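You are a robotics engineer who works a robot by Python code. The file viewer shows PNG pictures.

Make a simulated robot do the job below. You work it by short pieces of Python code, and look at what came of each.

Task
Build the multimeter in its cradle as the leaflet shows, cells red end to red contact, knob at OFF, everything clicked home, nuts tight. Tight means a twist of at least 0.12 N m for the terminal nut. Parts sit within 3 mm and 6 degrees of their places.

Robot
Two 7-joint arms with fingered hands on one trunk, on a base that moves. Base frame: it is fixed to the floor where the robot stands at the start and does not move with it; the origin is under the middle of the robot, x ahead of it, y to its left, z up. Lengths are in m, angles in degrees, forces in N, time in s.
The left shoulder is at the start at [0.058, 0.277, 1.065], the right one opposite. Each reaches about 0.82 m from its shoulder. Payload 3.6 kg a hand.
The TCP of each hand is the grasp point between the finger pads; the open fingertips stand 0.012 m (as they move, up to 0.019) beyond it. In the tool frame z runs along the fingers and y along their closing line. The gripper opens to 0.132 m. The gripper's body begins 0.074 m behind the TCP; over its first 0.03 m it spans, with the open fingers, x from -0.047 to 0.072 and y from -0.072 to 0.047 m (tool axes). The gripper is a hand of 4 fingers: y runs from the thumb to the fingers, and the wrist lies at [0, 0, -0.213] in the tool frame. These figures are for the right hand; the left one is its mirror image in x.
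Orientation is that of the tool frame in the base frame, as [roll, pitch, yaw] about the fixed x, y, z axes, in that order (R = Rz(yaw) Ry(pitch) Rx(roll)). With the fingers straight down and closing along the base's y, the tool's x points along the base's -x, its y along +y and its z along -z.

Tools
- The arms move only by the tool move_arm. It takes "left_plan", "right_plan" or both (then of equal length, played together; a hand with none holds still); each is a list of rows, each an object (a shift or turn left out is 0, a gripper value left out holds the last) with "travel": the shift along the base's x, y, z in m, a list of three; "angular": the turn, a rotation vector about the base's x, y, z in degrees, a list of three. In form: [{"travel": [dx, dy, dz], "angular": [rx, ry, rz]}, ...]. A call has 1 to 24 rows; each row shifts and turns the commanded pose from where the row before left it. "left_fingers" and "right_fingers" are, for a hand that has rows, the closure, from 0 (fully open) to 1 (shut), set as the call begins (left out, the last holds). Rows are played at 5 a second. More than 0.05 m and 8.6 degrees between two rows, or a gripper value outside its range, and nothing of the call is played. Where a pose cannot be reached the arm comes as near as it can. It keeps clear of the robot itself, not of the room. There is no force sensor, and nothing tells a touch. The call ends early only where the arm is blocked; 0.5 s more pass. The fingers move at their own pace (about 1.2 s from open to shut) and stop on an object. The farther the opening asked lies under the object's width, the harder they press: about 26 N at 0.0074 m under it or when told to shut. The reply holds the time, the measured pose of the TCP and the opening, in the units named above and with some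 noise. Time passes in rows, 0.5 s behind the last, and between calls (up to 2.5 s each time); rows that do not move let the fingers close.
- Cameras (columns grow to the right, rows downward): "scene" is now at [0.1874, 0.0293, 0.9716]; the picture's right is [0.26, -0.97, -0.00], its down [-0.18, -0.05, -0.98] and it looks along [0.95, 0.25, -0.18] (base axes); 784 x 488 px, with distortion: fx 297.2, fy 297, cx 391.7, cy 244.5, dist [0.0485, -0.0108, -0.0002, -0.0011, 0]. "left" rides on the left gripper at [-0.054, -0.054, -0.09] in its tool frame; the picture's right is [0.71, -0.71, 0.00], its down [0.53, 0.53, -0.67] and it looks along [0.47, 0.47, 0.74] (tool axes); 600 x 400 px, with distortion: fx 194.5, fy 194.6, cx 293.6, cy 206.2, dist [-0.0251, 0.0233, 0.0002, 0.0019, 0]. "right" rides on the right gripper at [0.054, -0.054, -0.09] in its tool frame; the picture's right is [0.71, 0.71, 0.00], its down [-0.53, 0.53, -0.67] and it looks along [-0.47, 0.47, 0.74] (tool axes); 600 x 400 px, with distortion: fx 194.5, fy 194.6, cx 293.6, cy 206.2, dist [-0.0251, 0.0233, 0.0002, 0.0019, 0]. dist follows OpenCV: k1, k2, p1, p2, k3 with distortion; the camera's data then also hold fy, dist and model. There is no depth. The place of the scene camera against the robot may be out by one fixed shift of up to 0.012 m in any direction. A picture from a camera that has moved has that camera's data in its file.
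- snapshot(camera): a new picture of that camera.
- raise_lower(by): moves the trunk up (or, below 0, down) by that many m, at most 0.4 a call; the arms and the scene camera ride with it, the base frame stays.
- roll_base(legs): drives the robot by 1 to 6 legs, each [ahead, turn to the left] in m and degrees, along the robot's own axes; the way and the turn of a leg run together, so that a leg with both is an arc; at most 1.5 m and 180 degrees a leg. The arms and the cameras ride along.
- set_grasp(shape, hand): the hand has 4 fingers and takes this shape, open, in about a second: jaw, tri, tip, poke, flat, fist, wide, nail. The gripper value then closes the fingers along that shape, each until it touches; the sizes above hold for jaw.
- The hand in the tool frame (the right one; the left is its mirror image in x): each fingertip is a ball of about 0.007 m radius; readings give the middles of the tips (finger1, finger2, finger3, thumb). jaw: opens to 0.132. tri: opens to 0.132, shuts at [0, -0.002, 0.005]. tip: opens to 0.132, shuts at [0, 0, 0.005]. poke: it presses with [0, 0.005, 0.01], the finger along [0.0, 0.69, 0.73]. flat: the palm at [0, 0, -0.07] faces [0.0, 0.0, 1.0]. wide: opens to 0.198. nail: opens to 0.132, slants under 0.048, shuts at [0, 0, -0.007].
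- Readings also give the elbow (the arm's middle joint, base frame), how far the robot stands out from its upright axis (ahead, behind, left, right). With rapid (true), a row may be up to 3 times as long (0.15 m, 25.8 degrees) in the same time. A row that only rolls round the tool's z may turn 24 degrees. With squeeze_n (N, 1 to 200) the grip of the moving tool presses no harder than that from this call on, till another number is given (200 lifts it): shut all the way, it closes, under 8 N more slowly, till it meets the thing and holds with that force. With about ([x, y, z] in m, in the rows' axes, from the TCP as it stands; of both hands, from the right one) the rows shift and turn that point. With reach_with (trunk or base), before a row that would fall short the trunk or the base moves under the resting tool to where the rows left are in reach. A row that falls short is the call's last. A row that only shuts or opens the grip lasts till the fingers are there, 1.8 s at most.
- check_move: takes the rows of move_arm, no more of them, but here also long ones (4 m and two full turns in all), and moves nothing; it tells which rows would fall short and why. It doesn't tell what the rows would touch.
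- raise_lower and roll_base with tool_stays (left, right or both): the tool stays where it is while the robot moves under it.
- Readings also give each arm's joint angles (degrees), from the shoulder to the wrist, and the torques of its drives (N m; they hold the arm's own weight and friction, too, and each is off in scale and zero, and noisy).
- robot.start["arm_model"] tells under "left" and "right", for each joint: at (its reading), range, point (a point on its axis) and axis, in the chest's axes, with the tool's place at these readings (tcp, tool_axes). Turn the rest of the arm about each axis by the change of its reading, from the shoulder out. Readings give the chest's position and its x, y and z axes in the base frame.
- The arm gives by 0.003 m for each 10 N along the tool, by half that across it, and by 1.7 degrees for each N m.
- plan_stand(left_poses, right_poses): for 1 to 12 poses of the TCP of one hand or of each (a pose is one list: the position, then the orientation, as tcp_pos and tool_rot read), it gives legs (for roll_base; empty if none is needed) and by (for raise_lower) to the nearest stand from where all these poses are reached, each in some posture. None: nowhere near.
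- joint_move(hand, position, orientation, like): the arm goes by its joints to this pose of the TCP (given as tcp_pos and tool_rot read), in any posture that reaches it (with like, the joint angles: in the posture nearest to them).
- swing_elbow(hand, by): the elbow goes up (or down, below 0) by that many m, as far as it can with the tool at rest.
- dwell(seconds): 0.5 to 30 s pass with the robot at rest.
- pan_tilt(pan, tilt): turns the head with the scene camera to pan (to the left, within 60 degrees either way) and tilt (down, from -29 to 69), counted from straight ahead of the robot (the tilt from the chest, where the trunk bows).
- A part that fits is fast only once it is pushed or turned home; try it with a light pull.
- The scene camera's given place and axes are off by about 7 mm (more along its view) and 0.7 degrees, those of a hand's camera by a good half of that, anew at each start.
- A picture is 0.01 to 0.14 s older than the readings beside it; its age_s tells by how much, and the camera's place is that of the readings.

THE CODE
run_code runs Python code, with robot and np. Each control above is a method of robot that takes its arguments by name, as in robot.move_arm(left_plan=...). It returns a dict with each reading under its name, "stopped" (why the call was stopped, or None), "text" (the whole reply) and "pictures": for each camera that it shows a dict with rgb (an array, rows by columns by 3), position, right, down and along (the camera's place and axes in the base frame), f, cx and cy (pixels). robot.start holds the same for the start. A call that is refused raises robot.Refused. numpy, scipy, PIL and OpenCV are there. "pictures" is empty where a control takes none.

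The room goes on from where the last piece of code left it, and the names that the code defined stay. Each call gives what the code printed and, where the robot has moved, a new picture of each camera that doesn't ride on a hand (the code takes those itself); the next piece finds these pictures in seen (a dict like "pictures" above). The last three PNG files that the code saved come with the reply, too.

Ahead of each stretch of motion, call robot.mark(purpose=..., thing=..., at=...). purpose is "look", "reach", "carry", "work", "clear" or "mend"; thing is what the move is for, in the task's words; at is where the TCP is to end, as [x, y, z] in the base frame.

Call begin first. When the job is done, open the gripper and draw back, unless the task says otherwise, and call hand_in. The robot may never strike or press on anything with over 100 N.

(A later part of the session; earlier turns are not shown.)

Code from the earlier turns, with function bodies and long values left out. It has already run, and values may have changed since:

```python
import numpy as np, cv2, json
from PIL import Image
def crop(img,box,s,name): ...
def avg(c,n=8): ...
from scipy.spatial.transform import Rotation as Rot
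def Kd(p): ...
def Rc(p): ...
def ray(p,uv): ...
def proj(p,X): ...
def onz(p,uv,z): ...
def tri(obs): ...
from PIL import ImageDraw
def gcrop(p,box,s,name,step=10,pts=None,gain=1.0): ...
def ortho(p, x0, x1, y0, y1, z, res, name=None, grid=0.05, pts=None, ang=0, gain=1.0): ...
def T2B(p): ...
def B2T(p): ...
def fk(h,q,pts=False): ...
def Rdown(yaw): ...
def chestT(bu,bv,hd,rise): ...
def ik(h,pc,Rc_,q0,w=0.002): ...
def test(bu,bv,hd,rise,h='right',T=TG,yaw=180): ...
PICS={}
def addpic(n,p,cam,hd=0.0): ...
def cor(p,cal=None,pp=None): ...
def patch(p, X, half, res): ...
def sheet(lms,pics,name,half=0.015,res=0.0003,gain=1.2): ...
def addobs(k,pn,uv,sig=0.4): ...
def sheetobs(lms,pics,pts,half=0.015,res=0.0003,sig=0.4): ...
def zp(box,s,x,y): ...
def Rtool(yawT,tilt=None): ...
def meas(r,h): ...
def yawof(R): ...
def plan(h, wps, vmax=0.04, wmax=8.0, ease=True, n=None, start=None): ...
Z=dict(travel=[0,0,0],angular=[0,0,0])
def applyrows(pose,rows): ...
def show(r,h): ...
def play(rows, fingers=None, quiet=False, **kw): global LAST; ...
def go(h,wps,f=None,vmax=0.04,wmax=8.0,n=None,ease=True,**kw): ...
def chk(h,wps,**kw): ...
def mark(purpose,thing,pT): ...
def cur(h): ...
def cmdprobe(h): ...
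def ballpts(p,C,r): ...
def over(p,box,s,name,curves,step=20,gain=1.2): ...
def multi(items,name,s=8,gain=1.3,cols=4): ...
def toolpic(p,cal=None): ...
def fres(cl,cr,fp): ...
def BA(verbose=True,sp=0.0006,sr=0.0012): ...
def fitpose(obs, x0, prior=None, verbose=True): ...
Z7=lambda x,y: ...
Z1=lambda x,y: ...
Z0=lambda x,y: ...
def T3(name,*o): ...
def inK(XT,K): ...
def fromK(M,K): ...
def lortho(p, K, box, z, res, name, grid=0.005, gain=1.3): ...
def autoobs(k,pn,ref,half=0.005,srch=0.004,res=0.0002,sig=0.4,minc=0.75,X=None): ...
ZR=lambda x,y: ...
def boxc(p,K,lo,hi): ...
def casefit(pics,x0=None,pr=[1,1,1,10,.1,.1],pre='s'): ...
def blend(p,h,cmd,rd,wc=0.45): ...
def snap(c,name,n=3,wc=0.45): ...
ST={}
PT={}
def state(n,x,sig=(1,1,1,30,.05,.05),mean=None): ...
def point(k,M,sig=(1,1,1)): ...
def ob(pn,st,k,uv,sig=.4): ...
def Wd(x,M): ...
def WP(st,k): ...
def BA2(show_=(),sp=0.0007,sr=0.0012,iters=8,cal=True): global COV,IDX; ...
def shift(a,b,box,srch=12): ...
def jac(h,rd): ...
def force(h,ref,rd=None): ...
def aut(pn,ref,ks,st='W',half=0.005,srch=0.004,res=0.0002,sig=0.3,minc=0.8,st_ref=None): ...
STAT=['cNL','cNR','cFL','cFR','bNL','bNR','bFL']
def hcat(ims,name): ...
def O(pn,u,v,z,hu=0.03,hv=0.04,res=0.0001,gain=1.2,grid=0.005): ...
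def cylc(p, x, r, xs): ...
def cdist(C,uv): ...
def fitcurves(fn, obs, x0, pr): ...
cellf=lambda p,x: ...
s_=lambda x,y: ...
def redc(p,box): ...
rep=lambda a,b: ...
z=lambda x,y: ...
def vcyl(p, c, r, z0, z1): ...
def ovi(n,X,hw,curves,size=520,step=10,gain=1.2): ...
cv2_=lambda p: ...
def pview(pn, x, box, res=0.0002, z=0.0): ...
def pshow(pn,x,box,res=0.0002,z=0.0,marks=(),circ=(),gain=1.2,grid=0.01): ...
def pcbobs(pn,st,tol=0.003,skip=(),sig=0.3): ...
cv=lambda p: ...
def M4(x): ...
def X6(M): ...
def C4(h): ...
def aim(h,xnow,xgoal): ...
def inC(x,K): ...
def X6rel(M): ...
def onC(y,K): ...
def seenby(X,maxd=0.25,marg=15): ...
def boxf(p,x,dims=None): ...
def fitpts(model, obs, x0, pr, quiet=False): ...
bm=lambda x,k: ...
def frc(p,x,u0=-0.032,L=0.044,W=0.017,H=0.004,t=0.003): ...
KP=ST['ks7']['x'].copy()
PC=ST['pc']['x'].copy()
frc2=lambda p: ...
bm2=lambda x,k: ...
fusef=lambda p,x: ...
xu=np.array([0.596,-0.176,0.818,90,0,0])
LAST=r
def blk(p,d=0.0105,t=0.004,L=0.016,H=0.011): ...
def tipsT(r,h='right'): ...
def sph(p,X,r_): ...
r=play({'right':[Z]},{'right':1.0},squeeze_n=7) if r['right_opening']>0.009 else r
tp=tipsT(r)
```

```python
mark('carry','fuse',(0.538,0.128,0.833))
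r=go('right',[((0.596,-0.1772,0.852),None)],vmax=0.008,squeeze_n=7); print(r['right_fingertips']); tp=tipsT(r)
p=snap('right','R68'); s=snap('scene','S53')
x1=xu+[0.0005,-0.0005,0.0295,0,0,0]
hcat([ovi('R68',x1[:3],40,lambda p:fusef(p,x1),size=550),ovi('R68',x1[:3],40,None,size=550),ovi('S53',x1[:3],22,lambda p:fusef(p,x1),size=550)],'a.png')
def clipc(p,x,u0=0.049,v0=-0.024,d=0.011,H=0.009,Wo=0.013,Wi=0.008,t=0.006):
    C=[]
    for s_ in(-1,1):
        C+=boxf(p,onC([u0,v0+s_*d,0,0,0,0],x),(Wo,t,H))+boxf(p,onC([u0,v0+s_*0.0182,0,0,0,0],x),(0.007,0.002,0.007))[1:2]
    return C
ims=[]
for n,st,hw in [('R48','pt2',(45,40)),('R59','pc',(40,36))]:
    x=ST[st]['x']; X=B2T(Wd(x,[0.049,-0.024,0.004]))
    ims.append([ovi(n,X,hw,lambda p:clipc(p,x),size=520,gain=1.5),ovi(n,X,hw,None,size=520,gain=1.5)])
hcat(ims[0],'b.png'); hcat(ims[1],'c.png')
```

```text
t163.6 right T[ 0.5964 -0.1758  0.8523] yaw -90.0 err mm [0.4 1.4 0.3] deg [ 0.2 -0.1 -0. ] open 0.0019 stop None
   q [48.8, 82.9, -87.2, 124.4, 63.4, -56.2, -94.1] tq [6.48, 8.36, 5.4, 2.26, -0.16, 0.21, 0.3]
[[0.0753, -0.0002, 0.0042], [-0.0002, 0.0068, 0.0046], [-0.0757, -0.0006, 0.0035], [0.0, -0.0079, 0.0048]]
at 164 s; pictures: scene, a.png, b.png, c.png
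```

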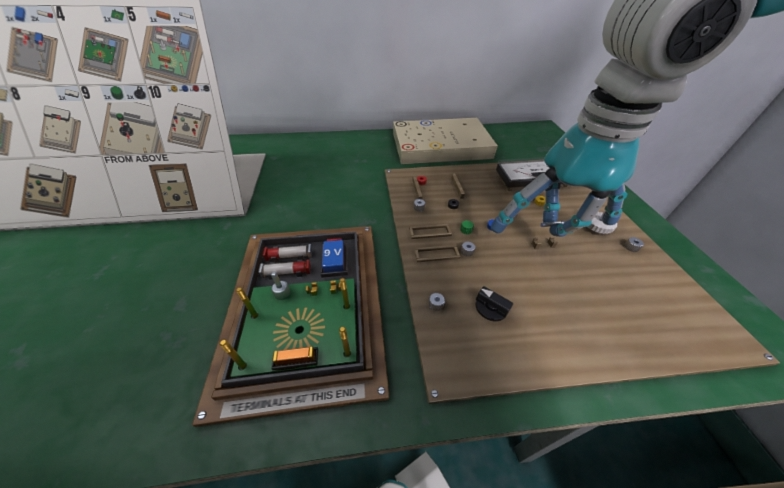

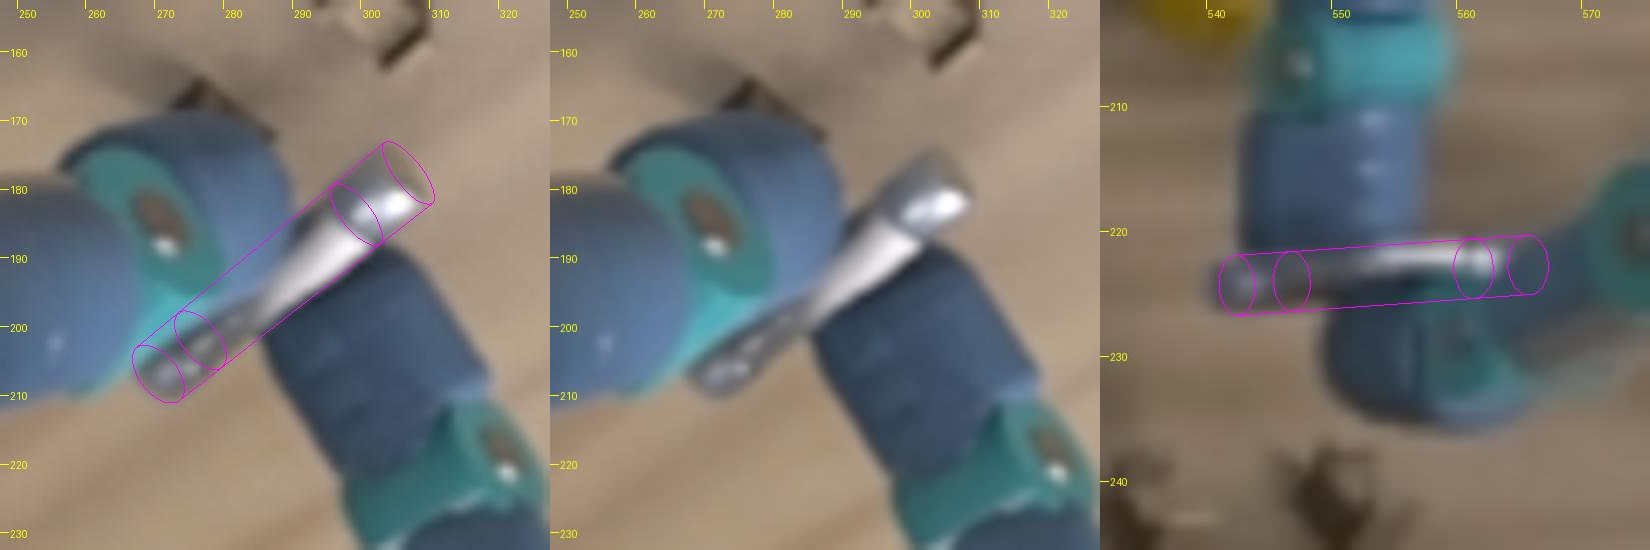

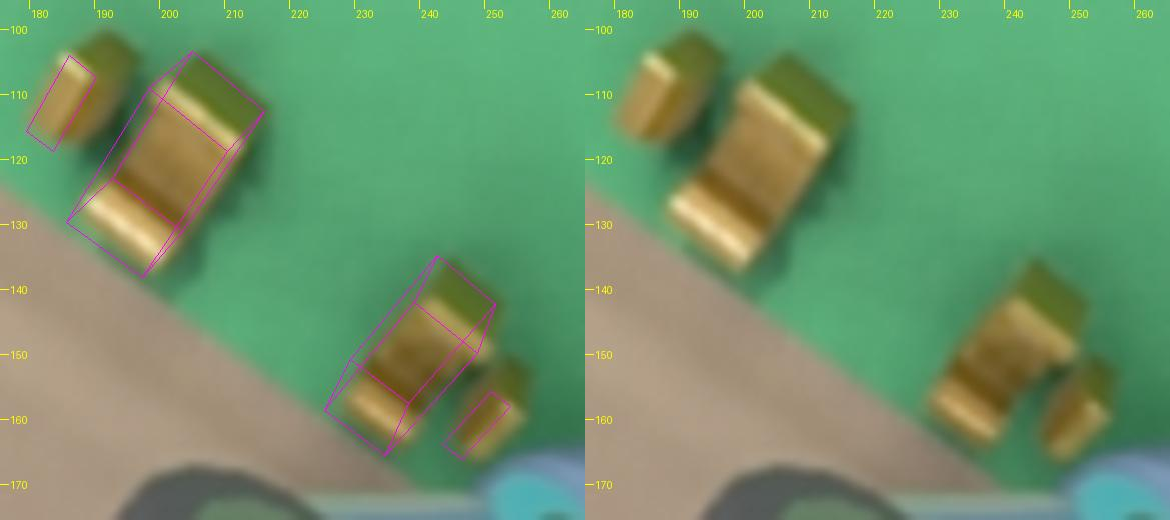

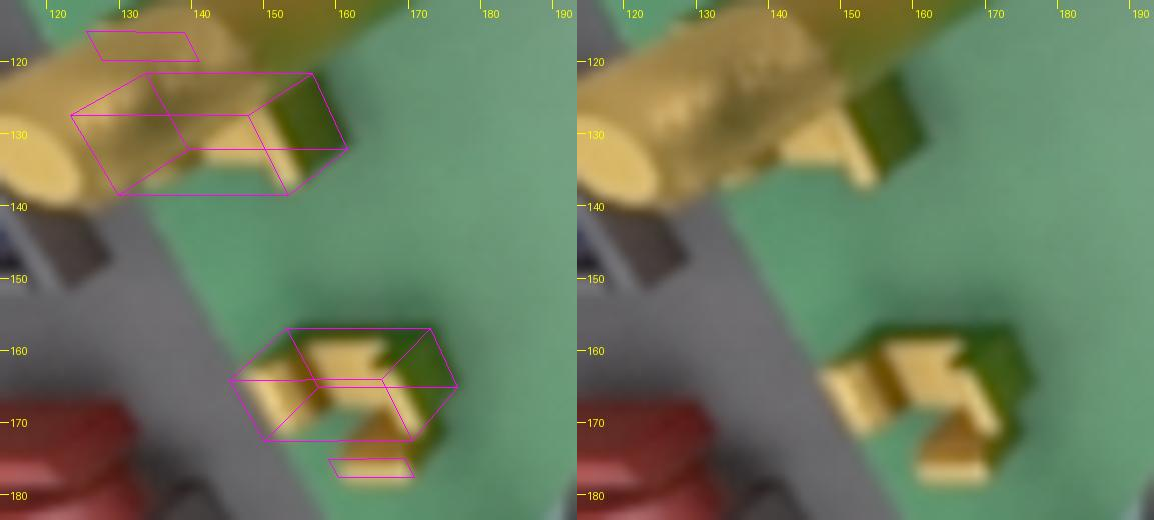

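```python
def sideview(pn,h,ang,box=(-.11,.11,-.02,.12),res=0.0002):
    # vertical plane through the TCP; ang = direction (T frame, deg) of the picture's right
    c=B2T(np.array(LAST[h+'_tcp_pos'])); a=np.radians(ang); e=np.array([np.cos(a),np.sin(a),0])
    rs=np.arange(box[0],box[1],res); zs=np.arange(box[3],box[2],-res)
    M=c+rs[None,:,None]*e+zs[:,None,None]*np.array([0,0,1.]); p=cor(pn)
    uv=proj(p,T2B(M.reshape(-1,3))).reshape(M.shape[:2]+(2,)).astype(np.float32)
    im=Image.fromarray(cv2.remap(p['rgb'],uv[...,0],uv[...,1],cv2.INTER_CUBIC)); d=ImageDraw.Draw(im)
    for r_ in np.arange(-.1,.11,.01):
        d.text(((r_-box[0])/res-6,0),'%.0f'%(r_*1000),fill=(255,255,0))
        for z in np.arange(-.01,.12,.01):
            x,y=(r_-box[0])/res,(box[3]-z)/res; d.line([x-2,y,x+2,y],fill=(255,255,0)); d.line([x,y-2,x,y+2],fill=(255,255,0))
    for z in np.arange(-.01,.12,.01): d.text((0,(box[3]-z)/res-5),'%.0f'%(z*1000),fill=(255,255,0))
    return im
aut('S53','S18',STAT); BA2()
sideview('S53','right',-90).save('a.png')
```

```text
at 164 s; pictures: a.png
```

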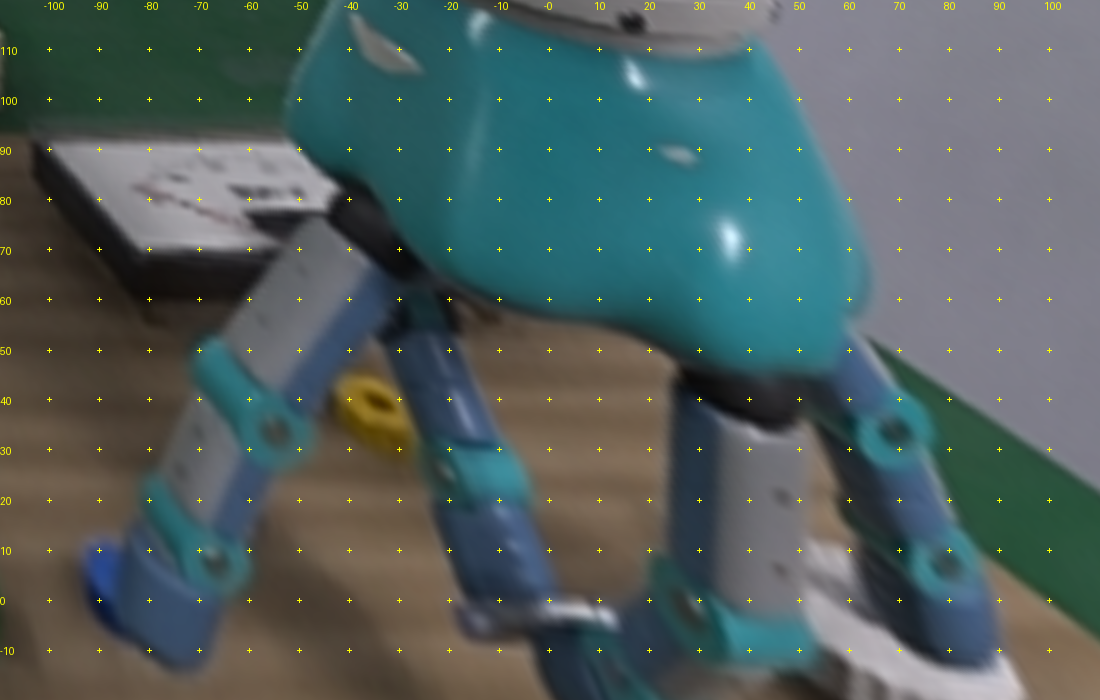

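```python
state('ks8',KP.copy(),(.003,.003,.0005,2,.05,.05)); aut('S51','S18',STAT); print(aut('S51','S18',['p+1','A','B','C','D'],'ks8',st_ref='ks3',half=.004))
state('pc2',PC,(.003,.003,.0006,1,.1,.1),mean=onC([-0.049,0,0.0116,0,0,0],KP)); ob('S51','pc2','h0',(298.6,329.0),.3)
BA2(['ks8','pc2']); KP=ST['ks8']['x'].copy(); PC=ST['pc2']['x'].copy(); print(inC(PC,KP))
xh=x1+[0,0.0008,0,0,0,0]; rel=np.linalg.inv(C4('right'))@M4(xh)
FS=onC([0.0487,-0.0238,0.0052,90,0,0],PC)
g=FS+[0,0,0.0115,0,0,0]; pT,R=aim('right',xh,g); print(pT,yawof(R))
wps=[((0.59,-0.14,0.88),None),((0.55,0.06,0.897),R),(pT+[0,-0.002,0.045],None),(pT,None)]
r=go('right',wps,vmax=0.032,squeeze_n=7); print(r['right_fingertips'])
p=snap('right','R69'); s=snap('scene','S54')
x1=X6(C4('right')@rel)
hcat([ovi('R69',x1[:3],45,lambda p:fusef(p,x1)+clipc(p,PC,.0487,-.0238,.0113,.008,.012),size=700,gain=1.5),ovi('R69',x1[:3],45,None,size=700,gain=1.5)],'a.png')
hcat([ovi('S54',x1[:3],(28,24),lambda p:fusef(p,x1)+clipc(p,PC,.0487,-.0238,.0113,.008,.012),size=600,gain=1.5),ovi('S54',x1[:3],(28,24),None,size=600,gain=1.5)],'b.png')
```

```text
{'A': [-0.1, 0.3], 'B': [-0.1, 0.1], 'C': [0.1, 0.2], 'D': [-0.1, 0.2]}
state ks8 [0.538  0.1522 0.8107] [ 0.6  -0.02  0.05] +- [0.4 0.4 0.4] [0.18 0.05 0.05]
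state pc2 [0.4891 0.1527 0.8223] [ 0.66 -0.02  0.05] +- [0.6 0.4 0.6] [1.  0.1 0.1]
[-0.0489  0.001   0.0116  0.0651  0.     -0.0014]
[0.5376 0.128  0.8435] -89.33776963964912
t166.8 right T[0.5384 0.1292 0.844 ] yaw -89.1 err mm [0.8 1.2 0.5] deg [0.22 0.35 0.24] open 0.0019 stop None
   q [63.8, 29.3, -84.6, 98.6, 66.2, -75.8, -71.1] tq [11.39, 3.35, 6.33, 2.33, -0.2, 0.23, 0.29]
[[0.0753, -0.0002, 0.0042], [-0.0002, 0.0068, 0.0046], [-0.0757, -0.0006, 0.0035], [0.0, -0.0079, 0.0048]]
at 167 s; pictures: scene, a.png, b.png
```

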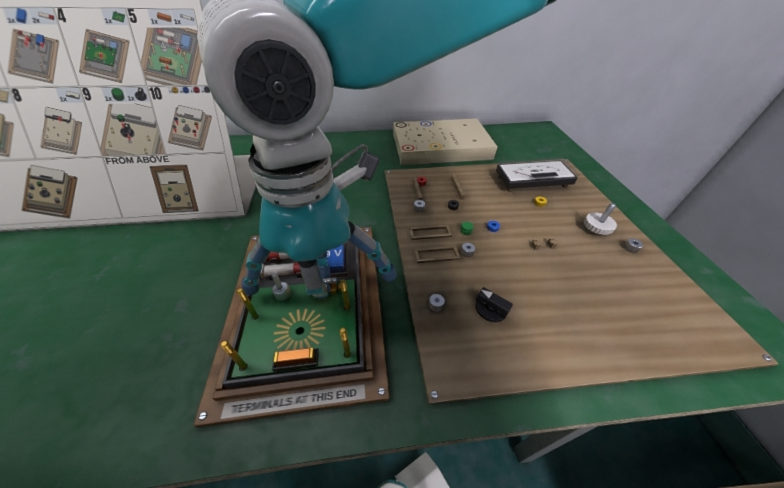

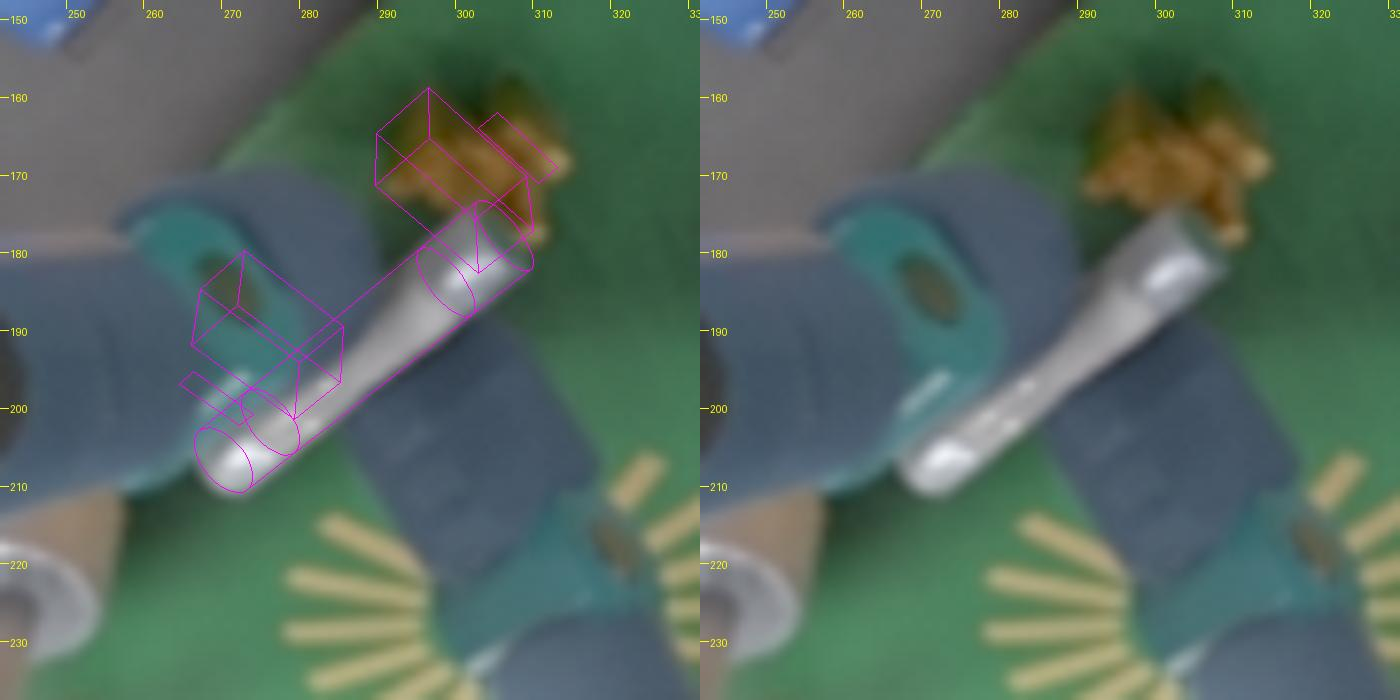

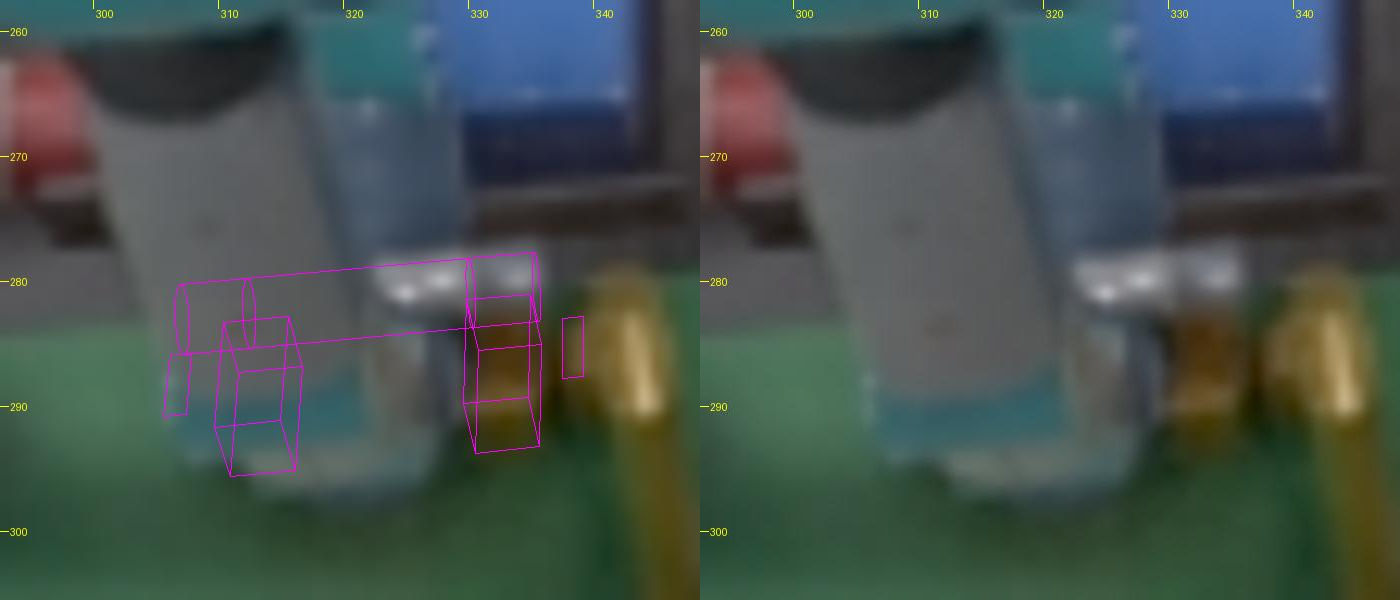

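```python
ref=LAST; c=cur('right')
r=go('right',[(c+[-0.0004,-0.001,-0.003],None),(c+[-0.0004,-0.0012,-0.0105],None)],vmax=0.003,squeeze_n=7); force('right',ref); print(r['right_fingertips'])
p=snap('right','R70'); s=snap('scene','S55')
hcat([ovi('R70',FS[:3],45,lambda p:fusef(p,FS)+clipc(p,PC,.0487,-.0238,.0113,.008,.012),size=700,gain=1.5),ovi('R70',FS[:3],45,None,size=700,gain=1.5)],'a.png')
hcat([ovi('S55',FS[:3],(28,24),lambda p:fusef(p,FS),size=600,gain=1.5),ovi('S55',FS[:3],(28,24),None,size=600,gain=1.5)],'b.png')
```

```text
t168.2 right T[0.538  0.1278 0.8334] yaw -89.2 err mm [0.9 1.1 0.4] deg [0.22 0.25 0.14] open 0.0017 stop None
   q [62.9, 28.9, -85.3, 97.6, 65.0, -74.8, -71.3] tq [9.72, 2.32, 5.2, 2.78, 0.34, 0.23, 0.29]
   force by hand N [-2.4 -0.7 -2.5] Nm [-0.03  0.01 -0.  ]
[[0.0753, -0.0002, 0.0042], [-0.0002, 0.0068, 0.0046], [-0.0757, -0.0006, 0.0035], [0.0, -0.0071, 0.0052]]
at 168 s; pictures: scene, a.png, b.png
```

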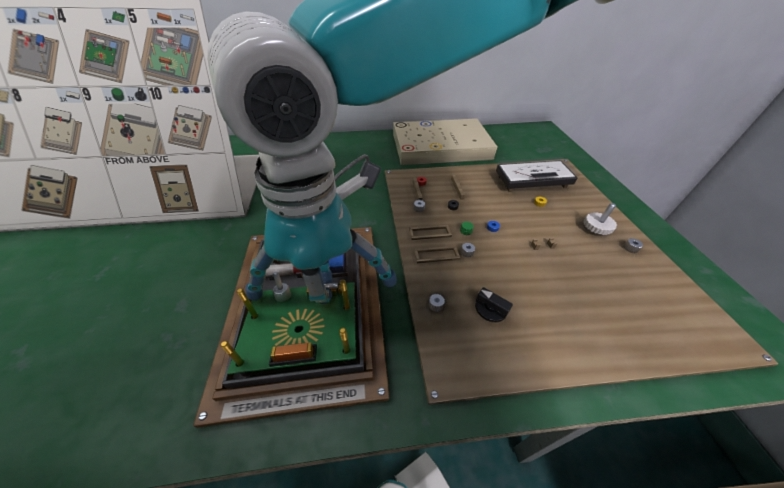

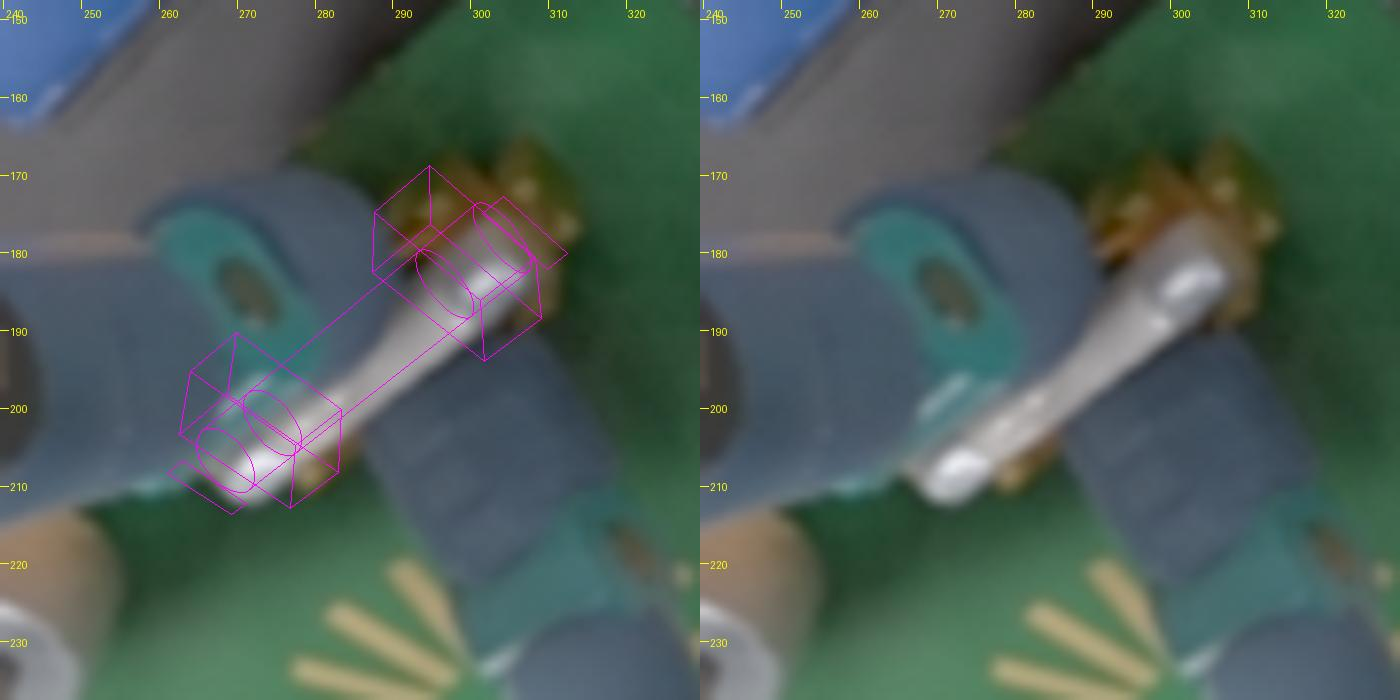

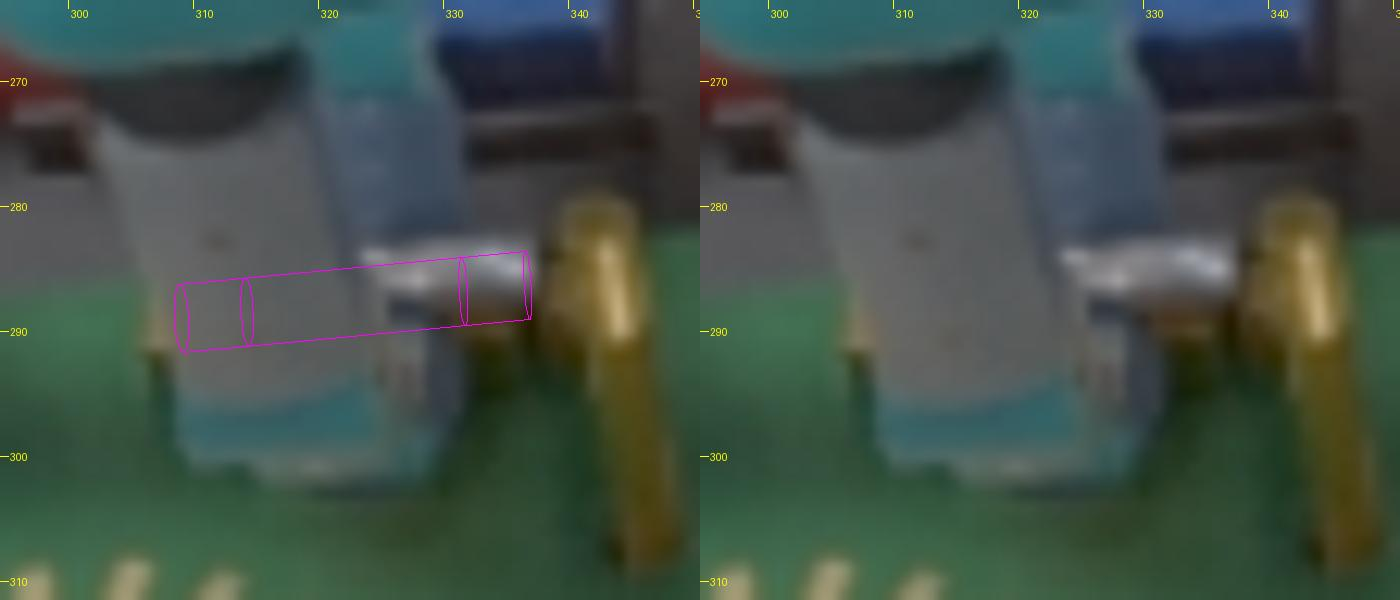

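```python
hcat([gcrop(PICS[n],(210,265,375,395),4.6,'tmp.jpg',10,gain=1.4) for n in ['S54','S55']],'a.png')
gcrop(PICS['R70'],(150,80,480,330),3.6,'b.png',20,gain=1.4)
print(aut('S55','S18',STAT))
for b in [(275,342,322,368),(280,310,322,335),(270,283,292,302)]: print(shift(PICS['S54'],PICS['S55'],b))
```

```text
{'cNL': [-0.1, 0.1], 'cNR': [-0.0, 0.1], 'cFL': [-0.3, -0.2], 'cFR': [-0.2, -0.0], 'bNL': [-0.0, -0.1], 'bNR': [0.1, -0.2], 'bFL': [0.0, 0.6]}
(array([-2.11, -5.18]), 0.86)
(array([-0.79, -1.34]), 0.88)
(array([0.6, 0.8]), 0.91)
at 168 s; pictures: a.png, b.png
```

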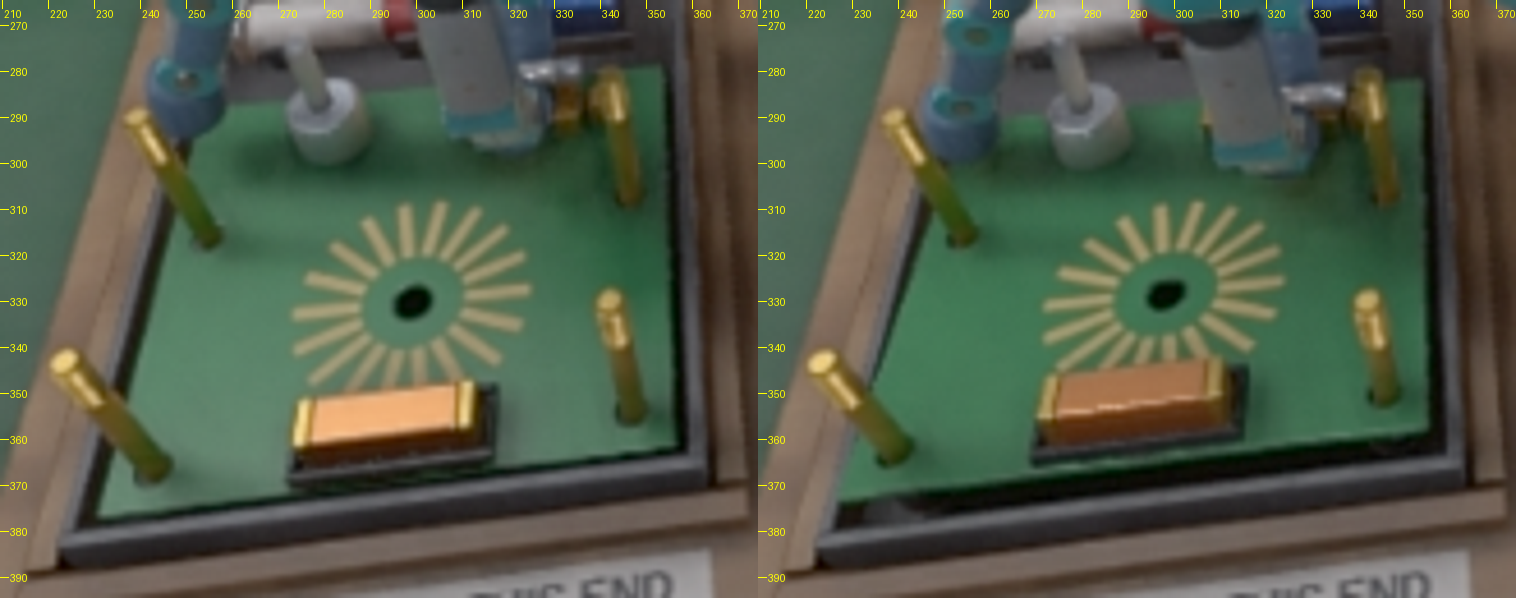

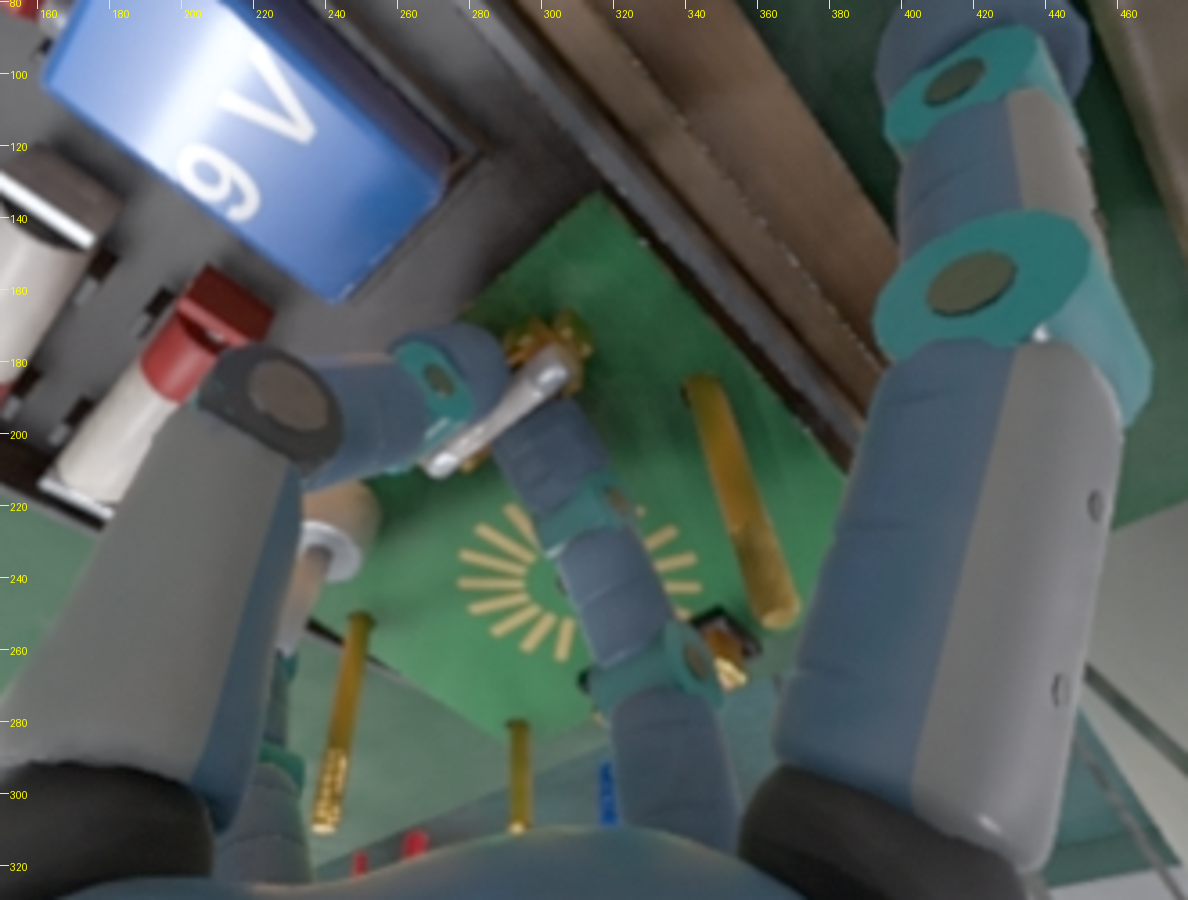

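```python
aut('S54','S18',STAT)
for k,m in dict(eNL=(-.041,.059),eNR=(-.041,-.059),eFR=(.062,-.059),eFL=(.062,.059)).items(): point(k,[*m,0],(.0005,.0005,.00001))
for k,uv in dict(eNL=(205.2,348.8),eNR=(352.7,331.3),eFR=(349.6,245.7)).items(): ob('S39','ph2',k,uv,.4)
ims=[]
xt=onC([0,0,0.003,0,0,6],PC); state('ptl',xt,(.003,.003,.003,2,3,5))
for n,x in [('S54',PC),('S55',xt)]:
    ims.append([ovi(n,B2T(Wd(x,PT[k]['x'])),7,lambda p:[proj(p,Wd(x,[PT[j]['x'] for j in['eNL','eNR','eFR','eFL','eNL']]))],size=330,step=2,gain=1.6) for k in ['eNL','eNR','eFR','h0']])
hcat(ims[0],'a.png'); hcat(ims[1],'b.png')
hcat([pshow('R69',PC,(-.045,.07,-.065,.065),0.0002,gain=1.5),pshow('R70',xt,(-.045,.07,-.065,.065),0.0002,gain=1.5)],'c.png')
```

```text
at 168 s; pictures: a.png, b.png, c.png
```

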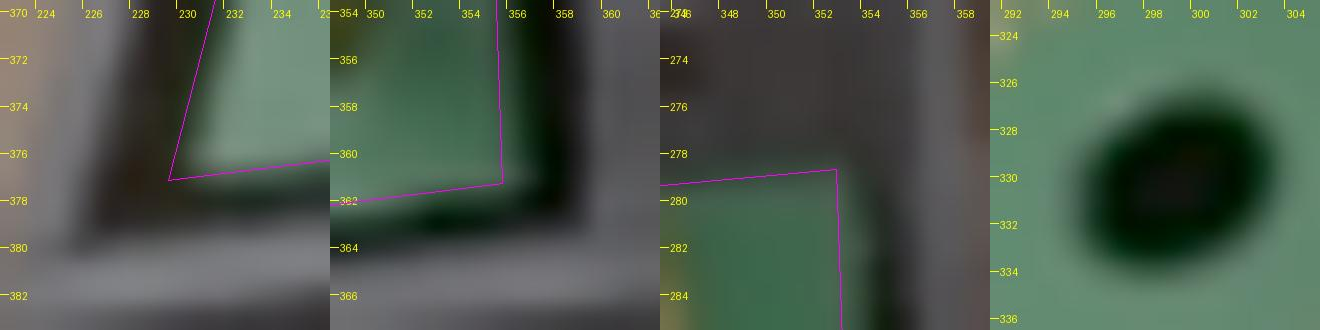

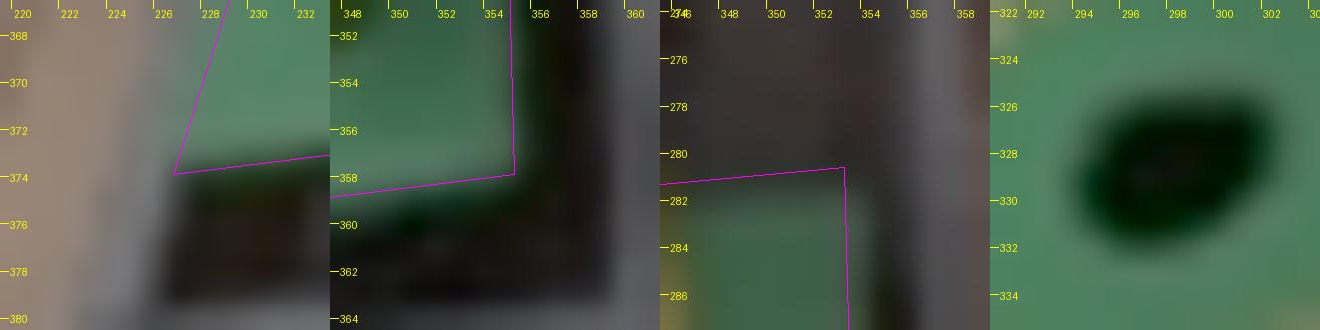

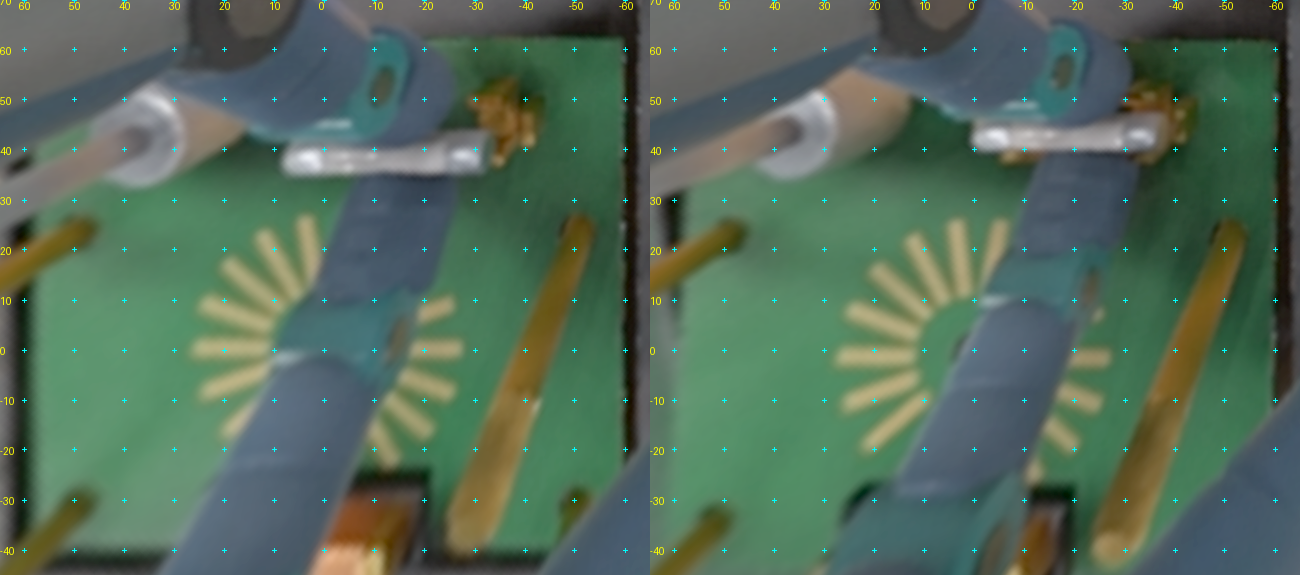

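```python
c=cur('right'); mark('clear','fuse',c+[0,0,0.018])
r=go('right',[(c+[0,0.0003,0.0018],None)],n=1,ease=False,squeeze_n=7,quiet=True)
p=snap('right','R71'); s=snap('scene','S56')
r=play({'right':[Z]},{'right':0.87},squeeze_n=7); print(r['right_fingertips'])
p=snap('right','R72'); s=snap('scene','S57')
hcat([ovi(n,FS[:3],45,lambda p:fusef(p,FS),size=700,gain=1.5) for n in['R71','R72']],'a.png')
hcat([gcrop(PICS[n],(210,265,375,395),4.6,'tmp.jpg',10,gain=1.4) for n in ['S56','S57']],'b.png')
```

```text
t170.2 right T[0.5376 0.127  0.8346] yaw -89.2 err mm [ 0.4 -0.1 -0.2] deg [0.22 0.35 0.14] open 0.0187 stop None
   q [63.0, 28.9, -85.2, 97.7, 65.3, -74.9, -71.3] tq [11.25, 3.45, 6.05, 2.63, -0.13, 0.22, 0.26]
[[0.0944, 0.0002, -0.0083], [0.0004, 0.0155, 0.004], [-0.0927, -0.0008, -0.0062], [-0.0004, -0.015, 0.0052]]
at 170 s; pictures: scene, a.png, b.png
```

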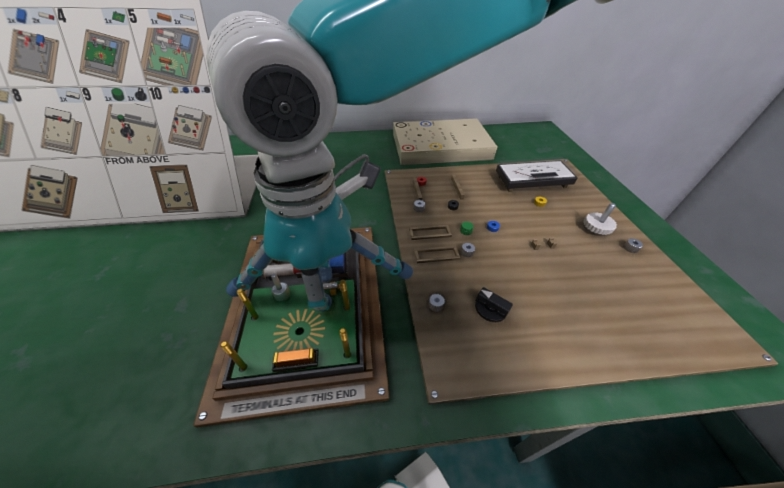

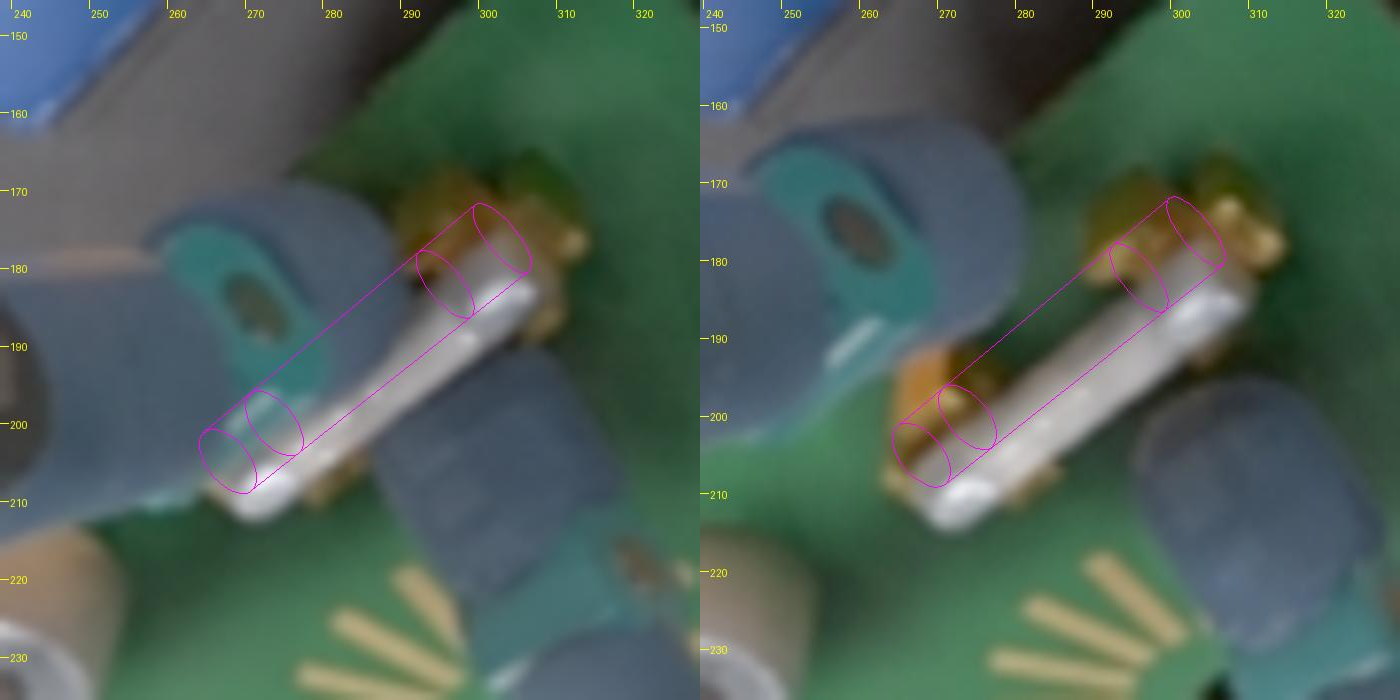

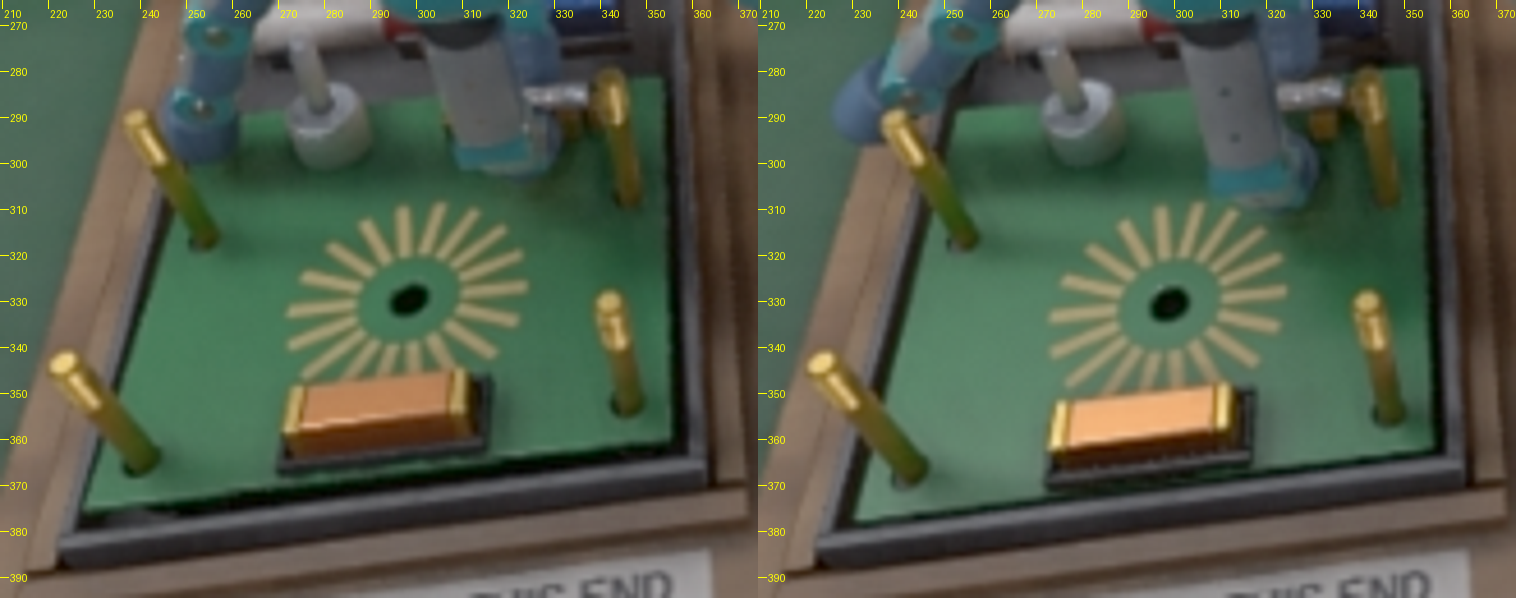

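```python
aut('S57','S18',STAT); aut('S56','S18',STAT)
state('pc3',PC,(.003,.003,.0006,1,.1,.1)); print(pcbobs('R72','pc3')); 
ims=[ovi('S57',B2T(Wd(PC,PT[k]['x'])),7,lambda p:[proj(p,Wd(PC,[PT[j]['x'] for j in['eNL','eNR','eFR','eFL','eNL']]))],size=330,step=2,gain=1.6) for k in ['eNL','eNR','eFR','h0']]
hcat(ims,'a.png')
x1=FS+[-0.001,0,0.0045,0,0,0]
hcat([ovi('R72',FS[:3],32,lambda p:fusef(p,x1),size=600,gain=1.5),ovi('S57',FS[:3]+[0,-.008,0],12,lambda p:fusef(p,x1),size=600,step=5,gain=1.5)],'b.png')
pshow('R72',PC,(-.045,.07,-.065,.065),0.00013,gain=1.5).save('c.png')
```

```text
{}
at 170 s; pictures: a.png, b.png, c.png
```

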